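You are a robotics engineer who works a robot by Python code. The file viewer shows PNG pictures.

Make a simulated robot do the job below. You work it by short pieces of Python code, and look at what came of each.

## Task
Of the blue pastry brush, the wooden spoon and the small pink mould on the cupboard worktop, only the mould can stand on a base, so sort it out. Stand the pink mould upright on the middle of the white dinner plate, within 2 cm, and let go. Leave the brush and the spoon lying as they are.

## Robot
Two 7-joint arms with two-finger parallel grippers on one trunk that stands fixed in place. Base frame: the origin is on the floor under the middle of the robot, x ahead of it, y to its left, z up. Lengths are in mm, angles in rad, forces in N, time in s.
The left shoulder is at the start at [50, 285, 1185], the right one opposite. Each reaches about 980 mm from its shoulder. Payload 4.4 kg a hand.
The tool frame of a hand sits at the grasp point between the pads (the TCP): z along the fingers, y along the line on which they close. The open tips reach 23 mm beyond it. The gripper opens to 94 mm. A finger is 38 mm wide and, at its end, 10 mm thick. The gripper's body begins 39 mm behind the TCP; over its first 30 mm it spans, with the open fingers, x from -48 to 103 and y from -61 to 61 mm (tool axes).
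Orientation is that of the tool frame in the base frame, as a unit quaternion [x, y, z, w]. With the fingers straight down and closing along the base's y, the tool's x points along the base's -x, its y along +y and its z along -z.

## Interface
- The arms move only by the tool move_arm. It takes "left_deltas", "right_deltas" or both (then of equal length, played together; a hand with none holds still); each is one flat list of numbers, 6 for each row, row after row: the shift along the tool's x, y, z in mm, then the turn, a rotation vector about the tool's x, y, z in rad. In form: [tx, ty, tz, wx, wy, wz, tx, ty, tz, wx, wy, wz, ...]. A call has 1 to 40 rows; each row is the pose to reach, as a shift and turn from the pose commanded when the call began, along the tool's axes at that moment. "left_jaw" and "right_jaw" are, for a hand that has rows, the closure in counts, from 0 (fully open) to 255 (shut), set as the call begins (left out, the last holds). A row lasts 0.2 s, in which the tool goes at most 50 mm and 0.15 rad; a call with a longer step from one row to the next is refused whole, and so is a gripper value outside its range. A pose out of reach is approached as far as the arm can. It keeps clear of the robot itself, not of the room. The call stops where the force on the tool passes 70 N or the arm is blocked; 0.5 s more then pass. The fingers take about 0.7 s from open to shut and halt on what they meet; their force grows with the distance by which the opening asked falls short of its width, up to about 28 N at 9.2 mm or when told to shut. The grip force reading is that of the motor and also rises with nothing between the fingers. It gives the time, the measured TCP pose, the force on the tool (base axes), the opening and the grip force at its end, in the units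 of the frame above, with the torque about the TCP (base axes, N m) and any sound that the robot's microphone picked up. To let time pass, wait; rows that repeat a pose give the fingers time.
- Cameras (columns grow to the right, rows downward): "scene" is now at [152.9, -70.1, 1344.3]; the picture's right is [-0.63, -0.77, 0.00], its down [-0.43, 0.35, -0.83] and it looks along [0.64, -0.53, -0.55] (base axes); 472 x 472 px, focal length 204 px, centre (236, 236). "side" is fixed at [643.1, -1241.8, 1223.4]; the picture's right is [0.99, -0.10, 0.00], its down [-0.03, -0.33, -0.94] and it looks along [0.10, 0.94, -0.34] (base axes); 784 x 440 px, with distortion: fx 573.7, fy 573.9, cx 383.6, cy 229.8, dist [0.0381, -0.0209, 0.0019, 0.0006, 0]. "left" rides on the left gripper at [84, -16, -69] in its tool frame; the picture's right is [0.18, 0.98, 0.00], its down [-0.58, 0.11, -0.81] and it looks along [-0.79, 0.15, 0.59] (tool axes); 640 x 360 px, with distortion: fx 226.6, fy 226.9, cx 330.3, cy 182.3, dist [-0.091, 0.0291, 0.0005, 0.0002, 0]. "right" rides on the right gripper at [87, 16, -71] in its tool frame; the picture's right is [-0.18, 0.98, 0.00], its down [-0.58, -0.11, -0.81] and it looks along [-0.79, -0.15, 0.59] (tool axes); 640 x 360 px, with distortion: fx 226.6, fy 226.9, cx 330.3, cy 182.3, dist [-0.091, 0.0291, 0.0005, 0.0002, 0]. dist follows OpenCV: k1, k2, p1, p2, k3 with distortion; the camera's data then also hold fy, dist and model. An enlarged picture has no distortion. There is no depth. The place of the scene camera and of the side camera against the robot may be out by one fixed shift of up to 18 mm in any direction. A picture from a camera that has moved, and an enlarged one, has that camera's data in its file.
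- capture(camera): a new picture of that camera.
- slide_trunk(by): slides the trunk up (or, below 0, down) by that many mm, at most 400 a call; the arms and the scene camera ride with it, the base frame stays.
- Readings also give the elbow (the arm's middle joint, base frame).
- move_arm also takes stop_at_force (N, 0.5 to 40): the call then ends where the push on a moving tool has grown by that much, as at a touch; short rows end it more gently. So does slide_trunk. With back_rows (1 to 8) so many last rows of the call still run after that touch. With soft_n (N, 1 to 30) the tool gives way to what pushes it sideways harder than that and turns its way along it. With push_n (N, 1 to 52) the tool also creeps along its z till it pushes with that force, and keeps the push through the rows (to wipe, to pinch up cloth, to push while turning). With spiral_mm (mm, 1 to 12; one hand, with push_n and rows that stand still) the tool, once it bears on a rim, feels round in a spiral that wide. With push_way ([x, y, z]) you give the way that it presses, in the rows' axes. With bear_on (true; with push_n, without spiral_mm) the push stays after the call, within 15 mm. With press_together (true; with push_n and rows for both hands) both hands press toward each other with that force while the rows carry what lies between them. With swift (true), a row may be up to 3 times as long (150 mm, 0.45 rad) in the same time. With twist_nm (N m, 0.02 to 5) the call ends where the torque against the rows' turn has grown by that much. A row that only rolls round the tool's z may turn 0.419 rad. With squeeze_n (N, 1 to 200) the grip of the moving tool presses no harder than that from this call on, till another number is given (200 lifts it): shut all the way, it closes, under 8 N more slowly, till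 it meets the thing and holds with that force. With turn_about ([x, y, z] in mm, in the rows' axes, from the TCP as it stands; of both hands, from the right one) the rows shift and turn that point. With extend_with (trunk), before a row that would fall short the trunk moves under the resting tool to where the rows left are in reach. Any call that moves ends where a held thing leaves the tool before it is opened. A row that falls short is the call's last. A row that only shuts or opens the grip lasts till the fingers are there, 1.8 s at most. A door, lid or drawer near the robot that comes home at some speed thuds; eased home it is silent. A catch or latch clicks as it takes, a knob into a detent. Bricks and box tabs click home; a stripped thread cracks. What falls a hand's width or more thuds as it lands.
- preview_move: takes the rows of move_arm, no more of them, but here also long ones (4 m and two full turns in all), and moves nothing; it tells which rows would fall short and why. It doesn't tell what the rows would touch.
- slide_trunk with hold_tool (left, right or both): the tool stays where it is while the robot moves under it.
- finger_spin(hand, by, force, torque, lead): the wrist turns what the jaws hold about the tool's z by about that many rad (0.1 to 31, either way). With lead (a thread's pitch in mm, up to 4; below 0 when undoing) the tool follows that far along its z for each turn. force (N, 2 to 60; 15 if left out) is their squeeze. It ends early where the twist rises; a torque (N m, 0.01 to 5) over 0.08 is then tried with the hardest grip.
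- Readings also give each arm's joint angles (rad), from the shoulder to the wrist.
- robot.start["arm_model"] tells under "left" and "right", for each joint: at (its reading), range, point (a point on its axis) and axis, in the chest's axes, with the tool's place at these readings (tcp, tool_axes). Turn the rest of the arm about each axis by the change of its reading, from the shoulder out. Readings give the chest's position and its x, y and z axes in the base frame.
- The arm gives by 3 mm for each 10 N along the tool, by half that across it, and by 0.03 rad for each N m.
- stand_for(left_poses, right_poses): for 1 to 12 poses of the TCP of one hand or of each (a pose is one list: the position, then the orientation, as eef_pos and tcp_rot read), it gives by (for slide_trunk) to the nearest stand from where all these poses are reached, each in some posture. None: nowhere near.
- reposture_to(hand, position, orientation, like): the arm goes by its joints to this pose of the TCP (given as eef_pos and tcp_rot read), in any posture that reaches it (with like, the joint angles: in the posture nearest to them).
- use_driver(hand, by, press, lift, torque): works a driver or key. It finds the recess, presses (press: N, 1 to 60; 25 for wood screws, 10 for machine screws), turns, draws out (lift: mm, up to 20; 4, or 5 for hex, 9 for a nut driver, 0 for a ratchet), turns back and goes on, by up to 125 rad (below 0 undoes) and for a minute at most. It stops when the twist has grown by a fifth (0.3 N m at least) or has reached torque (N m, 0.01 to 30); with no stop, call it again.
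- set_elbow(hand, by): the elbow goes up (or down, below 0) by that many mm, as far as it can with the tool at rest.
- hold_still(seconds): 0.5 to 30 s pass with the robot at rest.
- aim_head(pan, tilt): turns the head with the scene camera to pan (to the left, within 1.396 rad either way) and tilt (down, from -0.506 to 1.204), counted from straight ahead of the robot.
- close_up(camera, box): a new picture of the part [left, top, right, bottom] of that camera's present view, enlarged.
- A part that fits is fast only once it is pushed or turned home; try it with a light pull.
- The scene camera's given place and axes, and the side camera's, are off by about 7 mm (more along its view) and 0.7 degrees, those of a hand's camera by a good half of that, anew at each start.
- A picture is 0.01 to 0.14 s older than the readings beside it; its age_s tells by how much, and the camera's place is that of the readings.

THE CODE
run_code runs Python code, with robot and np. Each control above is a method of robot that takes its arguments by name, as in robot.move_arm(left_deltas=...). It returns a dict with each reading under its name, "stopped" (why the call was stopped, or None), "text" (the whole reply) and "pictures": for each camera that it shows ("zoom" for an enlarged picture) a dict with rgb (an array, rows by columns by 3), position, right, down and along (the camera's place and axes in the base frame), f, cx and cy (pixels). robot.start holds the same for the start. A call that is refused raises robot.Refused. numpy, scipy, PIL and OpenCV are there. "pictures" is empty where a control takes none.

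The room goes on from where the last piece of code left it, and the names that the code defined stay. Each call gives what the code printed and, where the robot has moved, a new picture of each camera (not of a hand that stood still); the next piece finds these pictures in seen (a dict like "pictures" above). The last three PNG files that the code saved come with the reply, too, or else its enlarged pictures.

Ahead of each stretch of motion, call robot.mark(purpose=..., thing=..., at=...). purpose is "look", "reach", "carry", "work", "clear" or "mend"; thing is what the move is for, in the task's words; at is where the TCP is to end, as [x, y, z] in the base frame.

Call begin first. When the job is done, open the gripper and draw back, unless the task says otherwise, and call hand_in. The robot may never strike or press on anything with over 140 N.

Request:
begin()

```text
The code runs in /workdir/runs/start0.
clock: 0.0
left_eef_pos: [583.2, -87.5, 1134.6]
left_tcp_rot: [0.0, 1.0, 0.0, 0.0]
left_ft_force: [-0.3, 0.2, -0.1]
left_ft_torque: [0.01, 0.0, -0.02]
left_gripper_width: 94.1
left_finger_force: 0.1
left_joint angles: [1.422, -0.019, -1.086, 1.374, 1.307, -2.011, 1.297]
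left_elbow: [466.8, 257.8, 1131.8]
right_eef_pos: [417.4, -595.9, 1146.6]
right_tcp_rot: [0.0, 1.0, 0.0, 0.001]
right_ft_force: [-0.4, -0.1, -0.1]
right_ft_torque: [-0.01, -0.01, 0.02]
right_gripper_width: 94.1
right_finger_force: 0.1
right_joint angles: [0.049, 1.438, 0.372, 1.939, 1.597, -2.011, 0.353]
right_elbow: [72.7, -700.3, 1138.7]
trunk travel left (down, up): [-264.0, 299.0]
chest position: [-1.3, -0.0, 1185.7]
chest axes: [[1.0, -0.0004, 0.0], [0.0004, 1.0, 0.0], [0.0, 0.0, 1.0]]
head pan, tilt: [-0.686, 0.588]
at 0 s; pictures: scene, right, left, side
```

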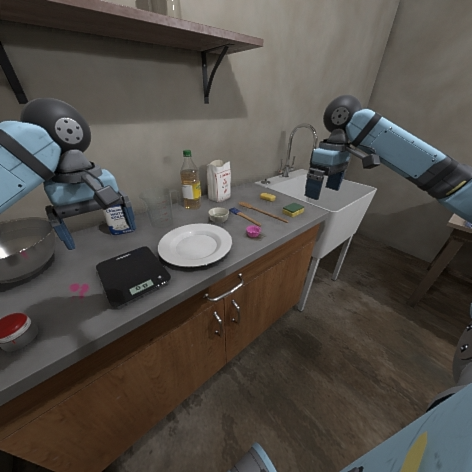

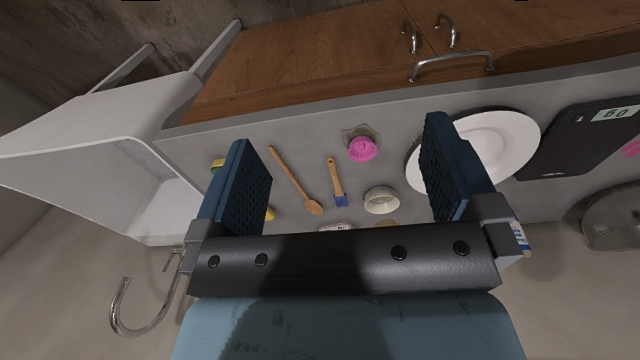

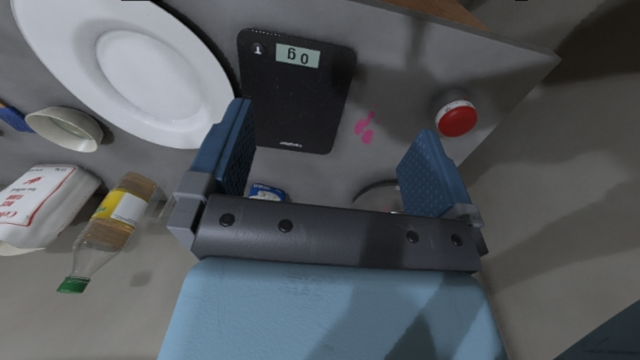

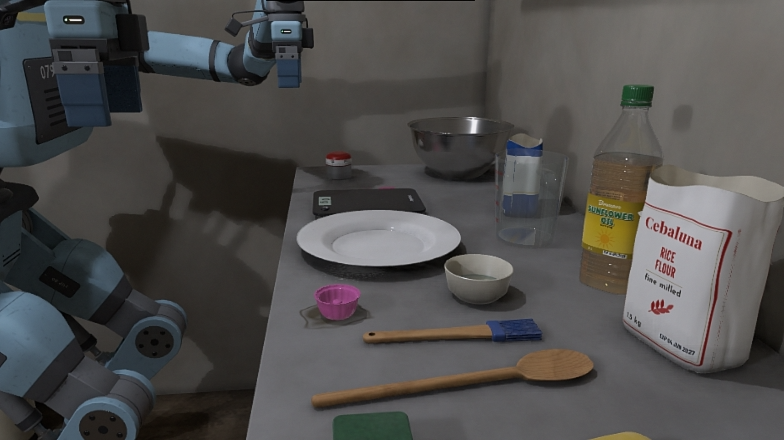

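```python
from PIL import Image
print(robot.start.keys())
for k,p in robot.start['pictures'].items():
    print(k,{a:b for a,b in p.items() if a!='rgb'})
z1=robot.close_up(camera='side',box=[290,260,390,340])['pictures']['zoom']
z2=robot.close_up(camera='right',box=[325,115,405,175])['pictures']['zoom']
z3=robot.close_up(camera='scene',box=[215,195,295,275])['pictures']['zoom']
for z in (z1,z2,z3): print({a:b for a,b in z.items() if a!='rgb'}, z['rgb'].shape)
```

```text
dict_keys(['stopped', 'text', 'clock', 'left_eef_pos', 'left_tcp_rot', 'left_ft_force', 'left_ft_torque', 'left_gripper_width', 'left_finger_force', 'left_joint angles', 'left_elbow', 'right_eef_pos', 'right_tcp_rot', 'right_ft_force', 'right_ft_torque', 'right_gripper_width', 'right_finger_force', 'right_joint angles', 'right_elbow', 'trunk travel left (down, up)', 'chest position', 'chest axes', 'head pan, tilt', 'pictures', 'arm_model'])
scene {'position': array([ 152.9,  -70.1, 1344.3]), 'right': array([-0.6344, -0.773 ,  0.    ]), 'down': array([-0.4287,  0.3518, -0.8322]), 'along': array([ 0.6433, -0.5279, -0.5545]), 'f': 204.1, 'cx': 236.0, 'cy': 236.0, 'age_s': 0.14}
right {'position': array([ 330.9, -578.8, 1218.1]), 'right': array([1.836e-01, 9.830e-01, 6.000e-04]), 'down': array([ 0.5803, -0.109 ,  0.8071]), 'along': array([ 0.7933, -0.1477, -0.5905]), 'f': 226.6, 'cx': 330.3, 'cy': 182.3, 'fy': 226.9, 'dist': array([-0.091 ,  0.0291,  0.0005,  0.0002,  0.    ]), 'model': 'radial', 'age_s': 0.108}
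left {'position': array([ 498.8, -101.1, 1205. ]), 'right': array([-0.183 ,  0.9831, -0.0017]), 'down': array([0.5813, 0.1097, 0.8063]), 'along': array([ 0.7928,  0.1465, -0.5916]), 'f': 226.6, 'cx': 330.3, 'cy': 182.3, 'fy': 226.9, 'dist': array([-0.091 ,  0.0291,  0.0005,  0.0002,  0.    ]), 'model': 'radial', 'age_s': 0.132}
side {'position': array([  643.1, -1241.8,  1223.4]), 'right': array([ 0.9946, -0.1034,  0.    ]), 'down': array([-0.0347, -0.334 , -0.9419]), 'along': array([ 0.0974,  0.9369, -0.3358]), 'f': 573.7, 'cx': 383.6, 'cy': 229.8, 'fy': 573.9, 'dist': array([ 0.0381, -0.0209,  0.0019,  0.0006,  0.    ]), 'model': 'radial', 'age_s': 0.108}
{'position': array([  643.1, -1241.8,  1223.4]), 'right': array([ 0.9946, -0.1034,  0.    ]), 'down': array([-0.0347, -0.334 , -0.9419]), 'along': array([ 0.0974,  0.9369, -0.3358]), 'f': 3186.8, 'cx': 633.8, 'cy': -167.3, 'age_s': 0.108} (443, 784, 3)
{'position': array([ 330.9, -578.8, 1218.1]), 'right': array([1.836e-01, 9.830e-01, 6.000e-04]), 'down': array([ 0.5803, -0.109 ,  0.8071]), 'along': array([ 0.7933, -0.1477, -0.5905]), 'f': 1327.6, 'cx': 112.7, 'cy': 400.9, 'age_s': 0.108} (358, 640, 3)
{'position': array([ 152.9,  -70.1, 1344.3]), 'right': array([-0.6344, -0.773 ,  0.    ]), 'down': array([-0.4287,  0.3518, -0.8322]), 'along': array([ 0.6433, -0.5279, -0.5545]), 'f': 1203.9, 'cx': 123.9, 'cy': 241.9, 'age_s': 0.14} (472, 472, 3)
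at 0 s; pictures: 002_zoom.png, 003_zoom.png, 004_zoom.png
```

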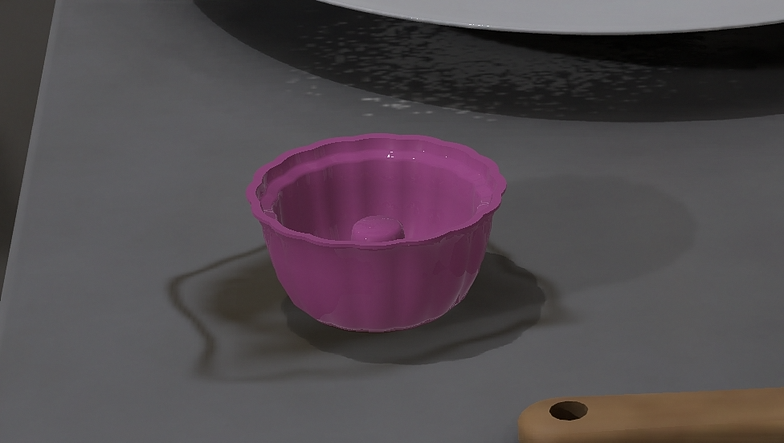

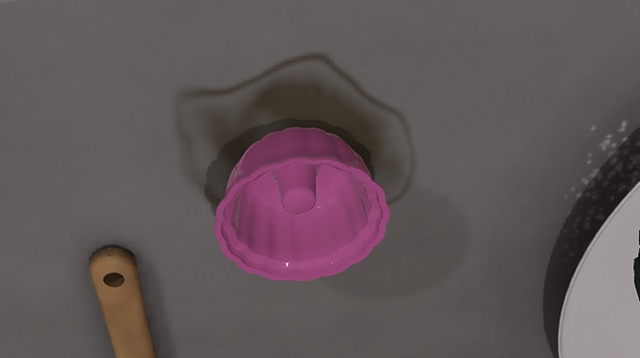

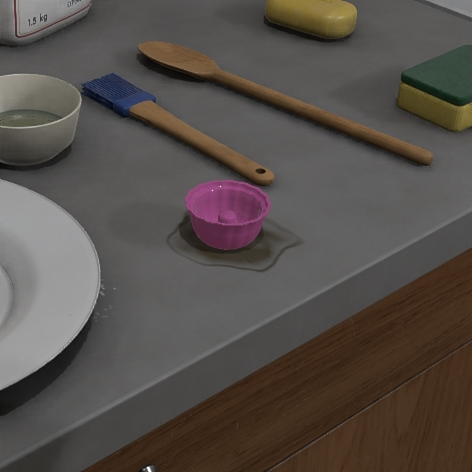

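```python
import cv2
def ray(p,u,v):
    x=(u-p['cx'])/p['f']; y=(v-p['cy'])/p.get('fy',p['f'])
    if 'dist' in p:
        K=np.array([[p['f'],0,p['cx']],[0,p['fy'],p['cy']],[0,0,1]])
        x,y=cv2.undistortPoints(np.array([[[u,v]]],float),K,np.array(p['dist']))[0,0]
    d=x*p['right']+y*p['down']+p['along']
    return np.array(p['position'],float),d/np.linalg.norm(d)
def tri(obs):
    A=np.zeros((3,3));b=np.zeros(3);R=[ray(*o) for o in obs]
    for o,d in R:
        M=np.eye(3)-np.outer(d,d);A+=M;b+=M@o
    X=np.linalg.solve(A,b)
    return X,[round(float(np.linalg.norm(np.cross(X-o,d))),1) for o,d in R]
def onz(p,u,v,z):
    o,d=ray(p,u,v);return o+d*(z-o[2])/d[2]
def proj(p,X):
    X=np.atleast_2d(X)-p['position']
    x=X@p['right']/(X@p['along']);y=X@p['down']/(X@p['along'])
    if 'dist' in p:
        k1,k2,p1,p2,k3=p['dist'];r=x*x+y*y;s=1+k1*r+k2*r*r
        x,y=x*s+2*p1*x*y+p2*(r+2*x*x),y*s+p1*(r+2*y*y)+2*p2*x*y
    return np.c_[p['cx']+p['f']*x,p['cy']+p.get('fy',p['f'])*y]
print('rim',tri([(z1,377,189),(z2,302,219),(z3,228,201)]))
print('knob',tri([(z1,377,222),(z2,298,201),(z3,228,213)]))
print('brush hole',tri([(z1,569,410),(z2,114,280),(z3,261,171)]))
for a,b in (((z1,377,189),(z2,302,219)),((z1,377,189),(z3,228,201)),((z2,302,219),(z3,228,201))): print(tri([a,b]))
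p1=robot.close_up(camera='side',box=[285,190,475,295])['pictures']['zoom']
p2=robot.close_up(camera='left',box=[0,0,280,160])['pictures']['zoom']
p3=robot.close_up(camera='scene',box=[148,198,244,294])['pictures']['zoom']
```

```text
rim (array([ 656.09622364, -576.9470988 ,  904.43783379]), [4.9, 4.3, 0.6])
knob (array([ 655.81683826, -577.1669833 ,  895.63081372]), [4.5, 4.6, 0.5])
brush hole (array([ 694.3146369 , -648.17359737,  885.56473626]), [5.1, 5.3, 0.2])
(array([ 655.84749372, -577.01192168,  904.28736269]), [4.6, 4.6])
(array([ 654.94934711, -578.03564743,  902.80607586]), [2.7, 2.7])
(array([ 656.67381775, -575.62545853,  907.03166269]), [1.8, 1.8])
at 0 s; pictures: 005_zoom.png, 006_zoom.png, 007_zoom.png
```

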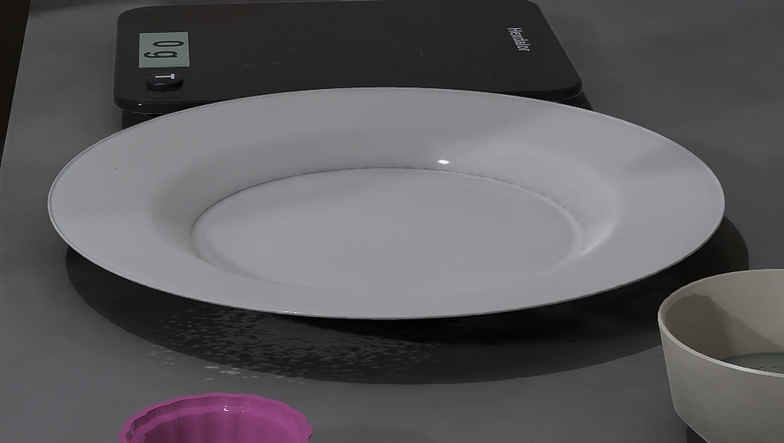

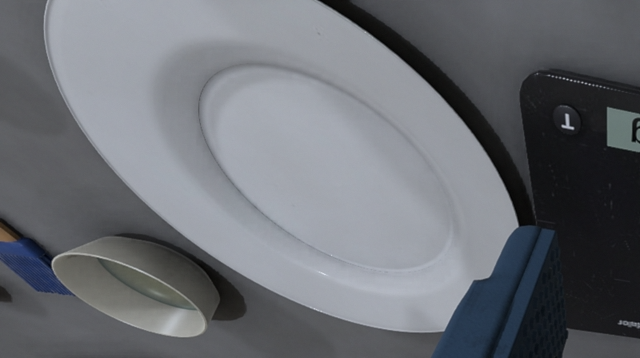

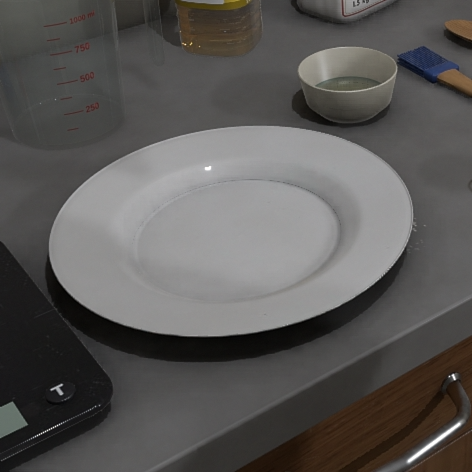

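```python
p4=robot.close_up(camera='right',box=[395,95,555,205])['pictures']['zoom']
from scipy.optimize import least_squares
def circ(P):
    P=np.array(P)[:,:2];A=np.c_[2*P,np.ones(len(P))];s=np.linalg.lstsq(A,(P**2).sum(1),rcond=None)[0]
    r=np.sqrt(s[2]+s[0]**2+s[1]**2);return np.round([s[0],s[1],r,np.std(np.linalg.norm(P-s[:2],axis=1))],1)
pl={'side':(p1,[(48,204),(725,203),(385,87),(385,319),(200,300),(600,292),(150,120),(620,118)]),
'left':(p2,[(44,30),(60,92),(100,158),(160,217),(230,268),(300,306),(400,331),(519,224),(470,131),(400,60),(322,2)]),
'scene':(p3,[(49,248),(413,212),(250,125),(210,336),(100,316),(330,309),(130,154),(350,143)])}
for z in (895,900,905,910):
    print(z,{k:circ([onz(p,u,v,z) for u,v in pts]).tolist() for k,(p,pts) in pl.items()})
ml={'side':(z1,[(247,192),(507,185),(377,133),(370,247),(300,238),(455,231),(300,146),(460,145)]),
'right':(z2,[(215,228),(389,212),(303,158),(295,281),(240,264),(360,259),(250,173),(355,170)]),
'scene':(z3,[(185,200),(271,203),(228,180),(228,226)])}
for z in (900,905,910,915):
    print(z,{k:circ([onz(p,u,v,z) for u,v in pts]).tolist() for k,(p,pts) in ml.items()})
print('stain',tri([(z1,170,288),(z2,322,56),(z3,262,270)]),tri([(z1,200,375),(z2,180,94),(z3,302,240)]))
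```

```text
895 {'side': [728.0, -346.2, 134.9, 0.6], 'left': [727.8, -343.1, 130.3, 0.9], 'scene': [740.4, -353.9, 137.7, 1.0]}
900 {'side': [726.7, -359.8, 132.9, 0.6], 'left': [724.1, -339.2, 128.2, 0.9], 'scene': [733.9, -350.8, 136.2, 1.0]}
905 {'side': [725.4, -373.5, 130.8, 0.5], 'left': [720.5, -335.3, 126.1, 0.9], 'scene': [727.3, -347.6, 134.7, 1.0]}
910 {'side': [724.1, -387.1, 128.8, 0.5], 'left': [716.8, -331.4, 124.0, 0.9], 'scene': [720.8, -344.4, 133.1, 1.0]}
900 {'side': [652.7, -575.4, 29.6, 0.3], 'right': [668.2, -575.9, 29.6, 0.6], 'scene': [660.8, -581.1, 30.3, 0.3]}
905 {'side': [652.6, -585.7, 29.2, 0.3], 'right': [662.9, -575.9, 29.1, 0.6], 'scene': [655.1, -575.3, 30.0, 0.3]}
910 {'side': [652.4, -596.0, 28.7, 0.3], 'right': [657.6, -576.0, 28.7, 0.6], 'scene': [649.4, -569.6, 29.7, 0.3]}
915 {'side': [652.3, -606.3, 28.3, 0.3], 'right': [652.3, -576.0, 28.2, 0.6], 'scene': [643.6, -563.8, 29.3, 0.3]}
stain (array([ 609.10613009, -565.84746011,  876.97378154]), [6.8, 6.5, 0.4]) (array([ 616.40846134, -612.02813814,  878.24026127]), [5.6, 5.5, 0.3])
at 0 s; pictures: 008_zoom.png
```

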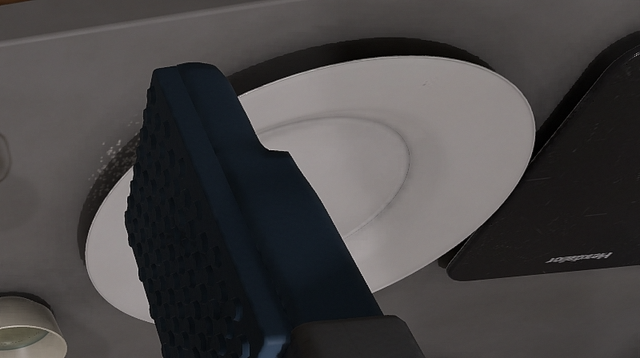

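```python
pl['right']=(p4,[(85,255),(100,210),(130,171),(105,303),(150,322),(245,92),(320,66),(410,55),(490,71),(535,128),(510,195),(440,257),(380,290)])
for z in (890,895,900,905,910):
    print(z,{k:circ([onz(p,u,v,z) for u,v in pts]).tolist() for k,(p,pts) in pl.items()})
from scipy.spatial.transform import Rotation as Rot, Slerp
S=robot.start
def rows_for(p0,q0,poses):
    R0=Rot.from_quat(q0);out=[]
    for p,R in poses:
        out+=list(R0.inv().apply(np.array(p)-p0))+list((R0.inv()*R).as_rotvec())
    return [float(x) for x in out]
Rd=Rot.from_quat([0,1,0,0])
p0=np.array(S['right_eef_pos']);q0=S['right_tcp_rot']
for yaw in (0,0.3,-0.3):
    R=Rot.from_euler('z',yaw)*Rd
    r=robot.preview_move(right_deltas=rows_for(p0,q0,[([640,-577,1010],R),([660,-577,905],R),([660,-577,980],R),([728,-345,980],R),([728,-345,910],R),([728,-345,1030],R)]))
    print(yaw,r['text'])
```

```text
890 {'side': [729.3, -332.6, 137.0, 0.6], 'left': [731.5, -347.0, 132.4, 0.9], 'scene': [746.9, -357.1, 139.3, 1.0], 'right': [755.8, -340.8, 141.2, 1.3]}
895 {'side': [728.0, -346.2, 134.9, 0.6], 'left': [727.8, -343.1, 130.3, 0.9], 'scene': [740.4, -353.9, 137.7, 1.0], 'right': [749.3, -344.5, 139.0, 1.3]}
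900 {'side': [726.7, -359.8, 132.9, 0.6], 'left': [724.1, -339.2, 128.2, 0.9], 'scene': [733.9, -350.8, 136.2, 1.0], 'right': [742.9, -348.1, 136.9, 1.3]}
905 {'side': [725.4, -373.5, 130.8, 0.5], 'left': [720.5, -335.3, 126.1, 0.9], 'scene': [727.3, -347.6, 134.7, 1.0], 'right': [736.4, -351.7, 134.7, 1.3]}
910 {'side': [724.1, -387.1, 128.8, 0.5], 'left': [716.8, -331.4, 124.0, 0.9], 'scene': [720.8, -344.4, 133.1, 1.0], 'right': [729.9, -355.3, 132.6, 1.2]}
0 right hand would fall short: row 4, 5, 6 (row 4: joint 1, 2 at its end (1 is at the shoulder); short by 23.0 mm and 0.0 rad; another posture of the arm reaches the last pose; with extend_with the robot looks for a place from which the rows are in reach)
0.3 right hand would fall short: row 4, 5, 6 (row 4: joint 1, 2 at its end (1 is at the shoulder); short by 23.0 mm and 0.0 rad; another posture of the arm reaches the last pose; with extend_with the robot looks for a place from which the rows are in reach)
-0.3 right hand would fall short: row 4, 5, 6 (row 4: joint 1, 2 at its end (1 is at the shoulder); short by 23.0 mm and 0.0 rad; another posture of the arm reaches the last pose; with extend_with the robot looks for a place from which the rows are in reach)
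at 0 s; pictures: scene, side
```

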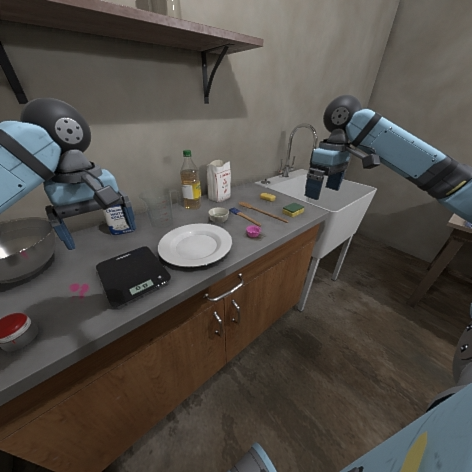

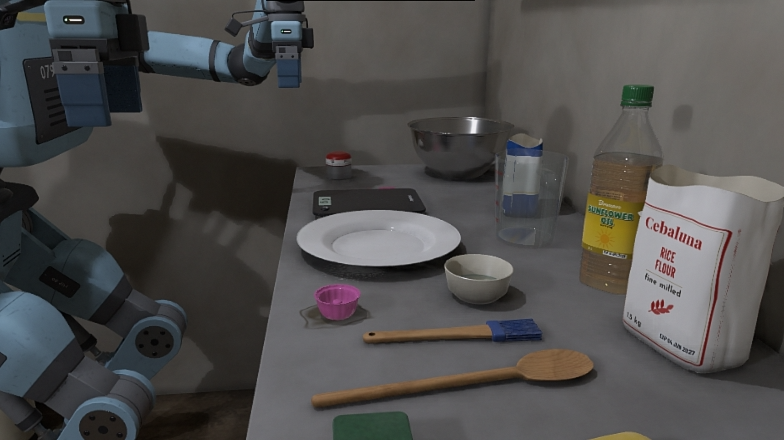

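```python
import pprint
pprint.pprint(S['arm_model']['right'],width=160)
print(r.keys())
print(robot.stand_for(right_poses=[[660,-577,900,0,1,0,0],[728,-345,905,0,1,0,0],[728,-345,980,0,1,0,0]]))
```

```text
{'at': [0.04869, 1.43902, 0.37193, 1.93924, 1.59663, -2.00992, 0.35273],
 'axis': [[0.0, -1.0, 0.0],
          [-0.9988, 0.0, -0.0486],
          [0.0064, -0.9913, -0.1313],
          [-0.4079, -0.1224, 0.9048],
          [0.8494, 0.3125, 0.4252],
          [0.3452, -0.9385, 0.0001],
          [0.0001, -0.0001, -1.0]],
 'point': [[50.0, -209.4, 0.0],
           [50.0, -285.0, 0.0],
           [50.8, -409.9, -16.5],
           [70.9, -702.3, -47.0],
           [186.4, -681.2, 7.9],
           [417.4, -596.2, 123.5],
           [417.4, -596.2, 68.5]],
 'range': [[-1.15192, 2.96706], [-0.40143, 2.56563], [-2.56563, 2.56563], [0.03491, 2.51327], [-2.86234, 2.86234], [-2.00713, 2.00713], [-3.00197, 3.00197]],
 'slides': [False, False, False, False, False, False, False],
 'tcp': [417.4, -596.2, -38.5],
 'tool_axes': [[-1.0, 0.0004, -0.0001], [0.0004, 1.0, -0.0001], [0.0001, -0.0001, -1.0]]}
dict_keys(['stopped', 'text', 'right hand would fall short', 'pictures'])
{'stopped': None, 'text': 'by: -100.0', 'by': -100.0, 'pictures': {}}
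at 0 s; pictures: scene, side
```

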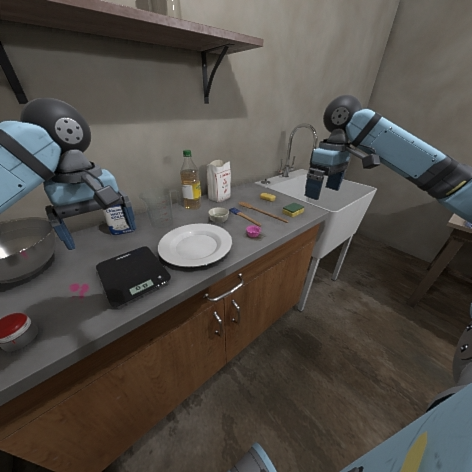

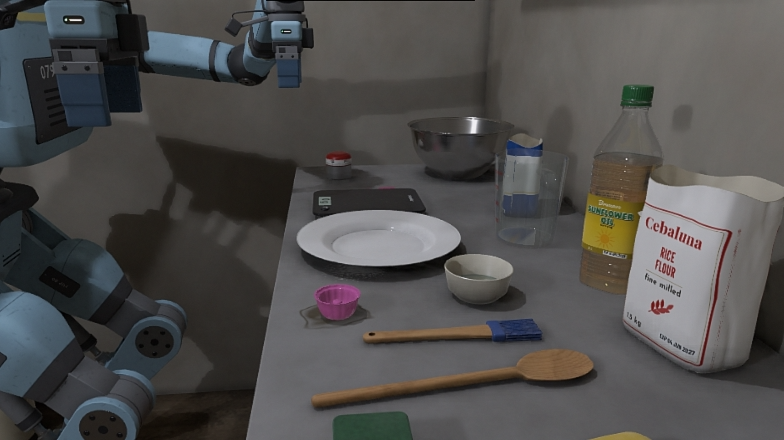

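```python
tail=[([660,-577,908],Rd),([660,-577,960],Rd),([728,-345,960],Rd),([728,-345,912],Rd),([728,-345,1000],Rd)]
for head in ([[600,-577,1000]],[[620,-577,980]],[[440,-594,1090],[520,-586,1020],[620,-577,980]],[[430,-596,1060],[500,-586,1000],[620,-577,980]],[[470,-590,1070],[540,-584,1020],[630,-577,985]]):
    r=robot.preview_move(right_deltas=rows_for(p0,q0,[(h,Rd) for h in head]+tail))
    print(head,r['text'])
```

```text
[[600, -577, 1000]] right hand would fall short: row 4, 5, 6 (row 4: joint 1, 2 at its end (1 is at the shoulder); short by 41.0 mm and 0.0 rad; another posture of the arm reaches the last pose; with extend_with the robot looks for a place from which the rows are in reach)
[[620, -577, 980]] right hand would fall short: row 4, 5, 6 (row 4: joint 1, 2 at its end (1 is at the shoulder); short by 41.0 mm and 0.0 rad; another posture of the arm reaches the last pose; with extend_with the robot looks for a place from which the rows are in reach)
[[440, -594, 1090], [520, -586, 1020], [620, -577, 980]] right hand would fall short: row 6, 7, 8 (row 6: joint 1, 2 at its end (1 is at the shoulder); short by 37.0 mm and 0.0 rad; another posture of the arm reaches the last pose; with extend_with the robot looks for a place from which the rows are in reach)
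[[430, -596, 1060], [500, -586, 1000], [620, -577, 980]] right hand would fall short: row 6, 7, 8 (row 6: joint 1, 2 at its end (1 is at the shoulder); short by 37.0 mm and 0.0 rad; another posture of the arm reaches the last pose; with extend_with the robot looks for a place from which the rows are in reach)
[[470, -590, 1070], [540, -584, 1020], [630, -577, 985]] right hand would fall short: row 6, 7, 8 (row 6: joint 1, 2 at its end (1 is at the shoulder); short by 41.0 mm and 0.0 rad; another posture of the arm reaches the last pose; with extend_with the robot looks for a place from which the rows are in reach)
at 0 s; pictures: scene, side
```

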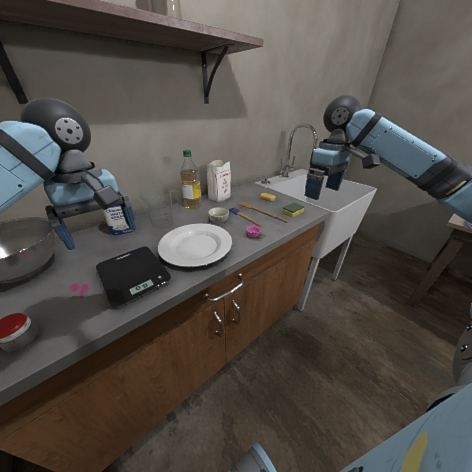

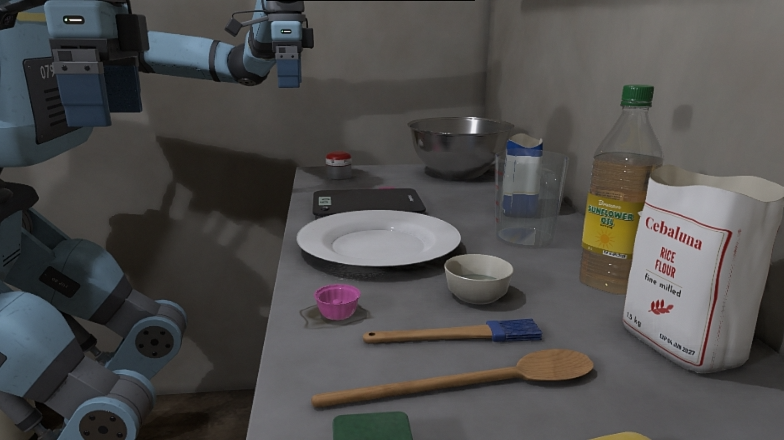

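```python
M=S['arm_model']['right'];chest=np.array(S['chest position'])
def fk(q):
    R=Rot.identity();t=np.zeros(3);pts=[]
    for i in range(7):
        a=np.array(M['axis'][i]);a=a/np.linalg.norm(a);p=np.array(M['point'][i])
        pts.append(R.apply(p)+t+chest)
        Ri=Rot.from_rotvec(a*(q[i]-M['at'][i]));ti=p-Ri.apply(p)
        t=R.apply(ti)+t;R=R*Ri
    return R.apply(M['tcp'])+t+chest,R*Rot.from_matrix(np.array(M['tool_axes']).T),pts
lo,hi=np.array(M['range']).T
def ik(p,R,q1,qi):
    def f(q):
        a,b,_=fk(q);return np.r_[(a-p)/100,(b*R.inv()).as_rotvec()*3,q[0]-q1]
    s=least_squares(f,np.clip(qi,lo+1e-3,hi-1e-3),bounds=(lo,hi));return s.x,s.cost
qs=np.array(S['right_joint angles'])
for P in ([645,-577,985],[660,-577,908],[728,-345,960],[728,-345,912],[700,-345,1020]):
    print(P)
    for q1 in (0.6,0.8,1.0,1.2,1.4,1.6):
        q,c=ik(np.array(P),Rd,q1,[q1,0.9,-0.6,1.2,1.4,-1.6,0.3]);print('  ',np.round(q,2),round(c,5),np.round(fk(q)[2][3]))
```

```text
[645, -577, 985]
   [ 0.77  0.78 -0.25  1.37  0.82 -2.01  0.04] 0.01631 [ 272. -576.  981.]
   [ 0.8   0.8  -0.3   1.35  0.86 -2.    0.05] 0.0 [ 276. -581.  992.]
   [ 1.    1.   -0.78  1.35  1.21 -1.78  0.19] 0.0 [ 256. -632. 1070.]
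   [ 1.2   1.08 -1.11  1.35  1.37 -1.66  0.22] 0.0 [ 252. -647. 1116.]
   [ 1.4   1.11 -1.41  1.35  1.5  -1.56  0.24] 0.0 [ 252. -652. 1154.]
   [ 1.6   1.11 -1.71  1.35  1.61 -1.46  0.24] 0.0 [ 254. -652. 1189.]
[660, -577, 908]
   [ 0.69  0.55  0.    1.27  0.46 -1.99 -0.17] 0.00431 [ 292. -504.  922.]
   [ 0.8   0.84 -0.51  1.26  0.97 -1.78  0.08] 0.0 [ 266. -592.  999.]
   [ 1.    0.98 -0.94  1.26  1.24 -1.61  0.17] 0.0 [ 263. -625. 1062.]
   [ 1.2   1.04 -1.28  1.26  1.4  -1.49  0.2 ] 0.0 [ 266. -637. 1107.]
   [ 1.4   1.05 -1.6   1.26  1.54 -1.38  0.21] 0.0 [ 272. -639. 1147.]
   [ 1.6   1.03 -1.92  1.26  1.69 -1.27  0.2 ] 0.0 [ 281. -635. 1186.]
[728, -345, 960]
   [ 0.89  0.37 -0.38  1.29  0.6  -2.01  0.27] 0.04712 [ 365. -432.  951.]
   [ 0.91  0.39 -0.43  1.28  0.64 -2.01  0.29] 0.00731 [ 369. -438.  961.]
   [ 1.    0.51 -0.66  1.27  0.87 -1.92  0.4 ] 0.0 [ 371. -478.  997.]
   [ 1.2   0.65 -1.08  1.27  1.21 -1.72  0.52] 0.0 [ 374. -525. 1069.]
   [ 1.4   0.7  -1.44  1.27  1.44 -1.55  0.56] 0.0 [ 378. -540. 1132.]
   [ 1.6   0.69 -1.78  1.27  1.65 -1.39  0.56] 0.0 [ 384. -538. 1191.]
[728, -345, 912]
   [ 0.8   0.22 -0.16  1.26  0.3  -2.01  0.09] 0.02142 [ 356. -373.  912.]
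   [ 0.82  0.25 -0.22  1.24  0.37 -2.01  0.13] 0.00018 [ 359. -386.  921.]
   [ 1.    0.55 -0.8   1.24  0.96 -1.79  0.43] 0.0 [ 363. -493. 1000.]
   [ 1.2   0.66 -1.2   1.24  1.25 -1.6   0.52] 0.0 [ 371. -527. 1068.]
   [ 1.4   0.69 -1.56  1.24  1.48 -1.44  0.55] 0.0 [ 381. -537. 1129.]
   [ 1.6   0.66 -1.91  1.24  1.7  -1.27  0.55] 0.0 [ 391. -529. 1189.]
[700, -345, 1020]
   [ 0.98  0.55 -0.59  1.43  0.92 -2.01  0.46] 0.08766 [ 360. -496.  999.]
   [ 1.02  0.56 -0.63  1.42  0.95 -2.01  0.48] 0.02769 [ 364. -500. 1009.]
   [ 1.05  0.58 -0.68  1.4   0.99 -2.01  0.49] 0.00136 [ 368. -503. 1020.]
   [ 1.2   0.68 -0.97  1.4   1.21 -1.86  0.57] 0.0 [ 366. -538. 1075.]
   [ 1.4   0.75 -1.31  1.4   1.42 -1.69  0.62] 0.0 [ 364. -559. 1137.]
   [ 1.6   0.77 -1.63  1.4   1.6  -1.54  0.63] 0.0 [ 364. -563. 1194.]
at 0 s; pictures: none, as the robot has not moved
```

```python
Ppre=np.array([652,-577,980.])
qpre,c=ik(Ppre,Rd,1.0,[1,1,-.78,1.35,1.21,-1.78,.19]);print(qpre,c)
for s in np.linspace(0,1,9):
    a,b,pts=fk(qs+(qpre-qs)*s);print(np.round(a),np.round(b.apply([0,0,1]),2),np.round(pts[3]))
```

```text
[ 1.          0.98332959 -0.76974971  1.32302608  1.19192164 -1.78125332
  0.17445883] 1.6587190515146693e-29
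[ 416. -596. 1147.] [-0.  0. -1.] [  70. -702. 1138.]
[ 438. -613. 1120.] [ 0.01  0.05 -1.  ] [  80. -698. 1115.]
[ 462. -623. 1092.] [ 0.01  0.09 -1.  ] [  96. -693. 1095.]
[ 490. -627. 1063.] [ 0.01  0.12 -0.99] [ 117. -685. 1077.]
[ 520. -624. 1037.] [ 0.01  0.13 -0.99] [ 142. -677. 1064.]
[ 551. -617. 1014.] [ 0.01  0.12 -0.99] [ 169. -666. 1056.]
[ 585. -605.  997.] [ 0.    0.1  -0.99] [ 199. -654. 1053.]
[ 618. -591.  985.] [-0.    0.06 -1.  ] [ 231. -641. 1057.]
[ 652. -577.  980.] [-0. -0. -1.] [ 262. -627. 1066.]
at 0 s; pictures: none, as the robot has not moved
```

```python
robot.mark(purpose='reach',thing='pink mould',at=Ppre.tolist())
r=robot.reposture_to(hand='right',position=Ppre.tolist(),orientation=[0,1,0,0],like=qpre.tolist())
print(r['text'])
```

```text
clock: 2.9
left_eef_pos: [583.1, -87.5, 1134.6]
left_tcp_rot: [0.0, 1.0, 0.0, 0.0]
left_ft_force: [0.2, 0.2, -0.1]
left_ft_torque: [0.04, -0.01, -0.03]
left_gripper_width: 94.1
left_finger_force: 0.1
left_joint angles: [1.422, -0.021, -1.086, 1.372, 1.307, -2.011, 1.297]
left_elbow: [466.8, 257.8, 1131.8]
right_eef_pos: [650.6, -576.6, 979.5]
right_tcp_rot: [-0.001, 1.0, 0.0, 0.002]
right_ft_force: [-0.4, 0.4, -0.2]
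right_ft_torque: [-0.03, -0.01, 0.0]
right_gripper_width: 94.1
right_finger_force: 0.1
right_joint angles: [0.981, 0.977, -0.737, 1.328, 1.176, -1.794, 0.169]
right_elbow: [265.7, -628.2, 1056.8]
trunk travel left (down, up): [-264.0, 299.0]
chest position: [-1.4, -0.1, 1185.5]
chest axes: [[1.0, 0.0001, 0.0001], [-0.0001, 1.0, 0.0001], [-0.0001, -0.0001, 1.0]]
head pan, tilt: [-0.686, 0.588]
at 3 s; pictures: scene, right, side
```

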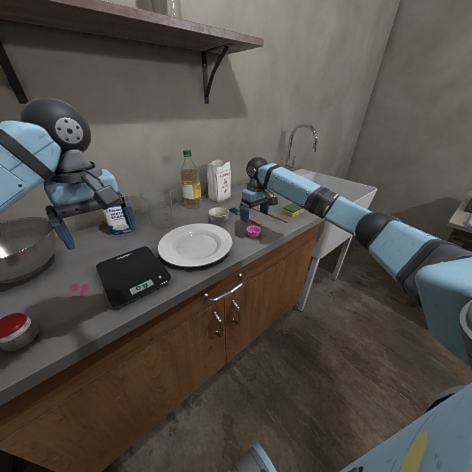

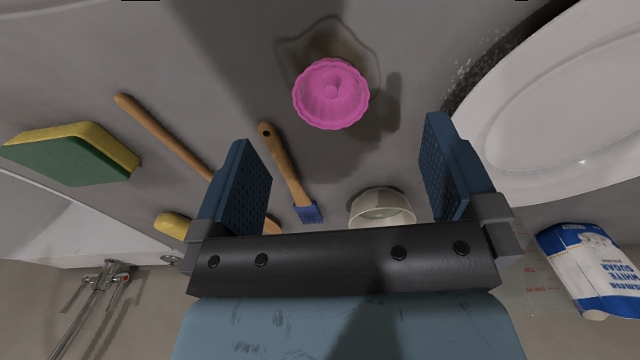

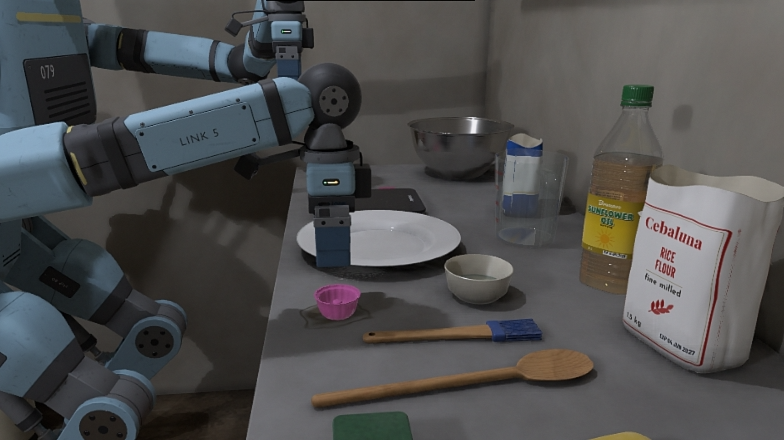

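```python
last=r
a1=robot.close_up(camera='right',box=[220,10,460,145])['pictures']['zoom']
a2=robot.close_up(camera='right',box=[420,0,640,220])['pictures']['zoom']
a3=robot.close_up(camera='side',box=[250,210,430,340])['pictures']['zoom']
A0=seen['right']
print({a:b for a,b in a1.items() if a!='rgb'})
```

```text
{'position': array([ 565.5, -560.3, 1050.6]), 'right': array([0.1824, 0.9832, 0.0019]), 'down': array([ 0.581 , -0.1094,  0.8066]), 'along': array([ 0.7932, -0.146 , -0.5912]), 'f': 554.2, 'cx': 294.1, 'cy': 449.6, 'age_s': 0.127}
at 3 s; pictures: 023_zoom.png, 024_zoom.png, 025_zoom.png
```

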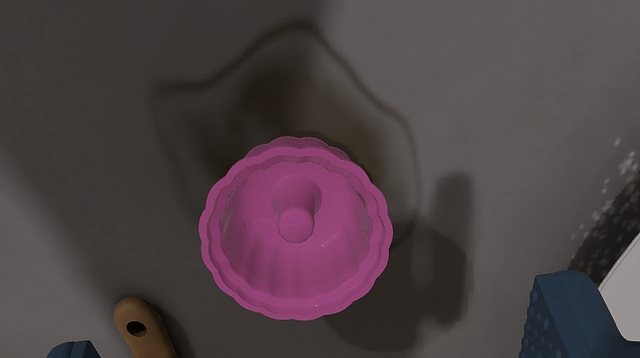

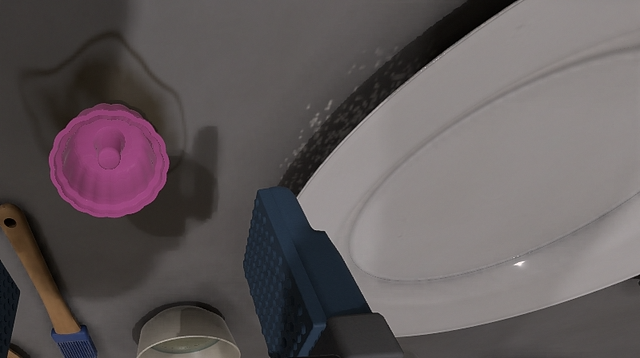

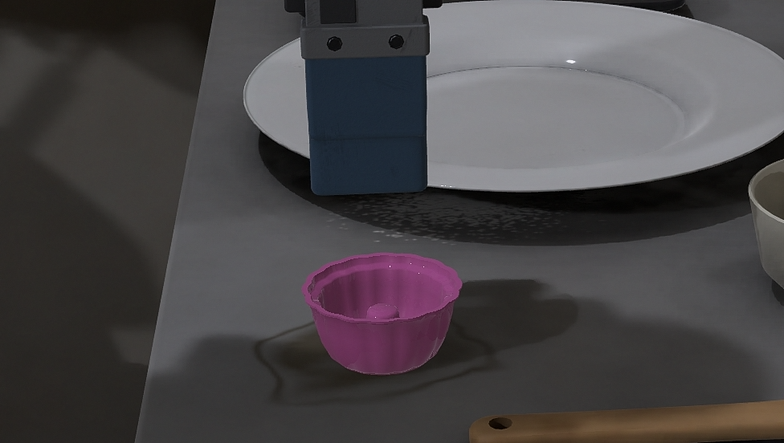

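```python
ml['right2']=(a1,[(199,230),(393,232),(297,146),(295,320),(225,291),(367,293),(226,174),(365,172)])
for z in (900,905,910,915):
    print(z,{k:circ([onz(p,u,v,z) for u,v in pts]).tolist() for k,(p,pts) in ml.items()})
print('knob',tri([(a1,295,225),(z2,298,201)]))
print('hole',tri([(a1,137,328),(z2,114,280)]))
print('stain',tri([(a1,306,22),(z2,322,56)]),tri([(a1,158,88),(z2,180,94)]))
# side camera check: near finger tip outer edge
print(proj(a3,[[650.6-19,-576.6-57,956.5],[650.6+19,-576.6-57,956.5]]))
pl['right2']=(a2,[(298,196),(340,145),(400,88),(460,40),(517,1),(400,337),(480,325),(560,302),(638,272)])
for z in (895,900,905,910):
    print(z,{k:circ([onz(p,u,v,z) for u,v in pts]).tolist() for k,(p,pts) in pl.items()})
# hand cam check: inner tip corners
Rc=Rot.from_quat(last['right_tcp_rot']);pc=np.array(last['right_eef_pos'])
print(proj(A0,pc+Rc.apply([[19,47,23],[-19,47,23],[19,-47,23],[-19,-47,23]])))
```

```text
900 {'side': [652.7, -575.4, 29.6, 0.3], 'right': [668.2, -575.9, 29.6, 0.6], 'scene': [660.8, -581.1, 30.3, 0.3], 'right2': [663.7, -577.5, 29.3, 0.1]}
905 {'side': [652.6, -585.7, 29.2, 0.3], 'right': [662.9, -575.9, 29.1, 0.6], 'scene': [655.1, -575.3, 30.0, 0.3], 'right2': [660.5, -576.9, 28.3, 0.1]}
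910 {'side': [652.4, -596.0, 28.7, 0.3], 'right': [657.6, -576.0, 28.7, 0.6], 'scene': [649.4, -569.6, 29.7, 0.3], 'right2': [657.2, -576.4, 27.4, 0.1]}
915 {'side': [652.3, -606.3, 28.3, 0.3], 'right': [652.3, -576.0, 28.2, 0.6], 'scene': [643.6, -563.8, 29.3, 0.3], 'right2': [654.0, -575.8, 26.4, 0.1]}
knob (array([ 655.69799146, -576.3281425 ,  902.09136699]), [0.2, 0.2])
hole (array([ 695.83407687, -645.6128253 ,  889.30657938]), [1.4, 1.4])
stain (array([ 614.10005715, -564.87758331,  880.925865  ]), [1.1, 1.1]) (array([ 622.80868471, -609.84469657,  878.18732034]), [0.8, 0.8])
[[319.065816   212.71539582]
 [432.32510352 207.99643439]]
895 {'side': [728.0, -346.2, 134.9, 0.6], 'left': [727.8, -343.1, 130.3, 0.9], 'scene': [740.4, -353.9, 137.7, 1.0], 'right': [749.3, -344.5, 139.0, 1.3], 'right2': [744.1, -348.6, 138.9, 1.0]}
900 {'side': [726.7, -359.8, 132.9, 0.6], 'left': [724.1, -339.2, 128.2, 0.9], 'scene': [733.9, -350.8, 136.2, 1.0], 'right': [742.9, -348.1, 136.9, 1.3], 'right2': [738.4, -355.4, 134.5, 1.0]}
905 {'side': [725.4, -373.5, 130.8, 0.5], 'left': [720.5, -335.3, 126.1, 0.9], 'scene': [727.3, -347.6, 134.7, 1.0], 'right': [736.4, -351.7, 134.7, 1.3], 'right2': [732.7, -362.2, 130.0, 1.0]}
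910 {'side': [724.1, -387.1, 128.8, 0.5], 'left': [716.8, -331.4, 124.0, 0.9], 'scene': [720.8, -344.4, 133.1, 1.0], 'right': [729.9, -355.3, 132.6, 1.2], 'right2': [726.9, -369.0, 125.5, 0.9]}
[[419.78085098  95.11888649]
 [412.31651299 150.96167241]
 [235.27282386 124.65658677]
 [264.25537125 169.60557957]]
at 3 s; pictures: none, as the robot has not moved
```

```python
b1=robot.close_up(camera='right',box=[190,80,510,260])['pictures']['zoom']
b2=robot.close_up(camera='scene',box=[222,175,302,255])['pictures']['zoom']
def draw(p,pts,name,s=2,gain=1.6):
    im=cv2.resize(np.clip(p['rgb']*gain,0,255).astype(np.uint8),None,fx=s,fy=s,interpolation=cv2.INTER_CUBIC)
    for u,v in proj(p,pts): cv2.circle(im,(int(u*s),int(v*s)),3,(255,255,0),-1)
    Image.fromarray(im).save(name)
T=[[x,y,23] for x in (19,-19) for y in (47,-47,57,-57)]
draw(b1,pc+Rc.apply(T),'b1.png');draw(b2,pc+Rc.apply(T),'b2.png');draw(a3,pc+Rc.apply(T),'b3.png')
```

```text
at 3 s; pictures: b1.png, b2.png, b3.png
```

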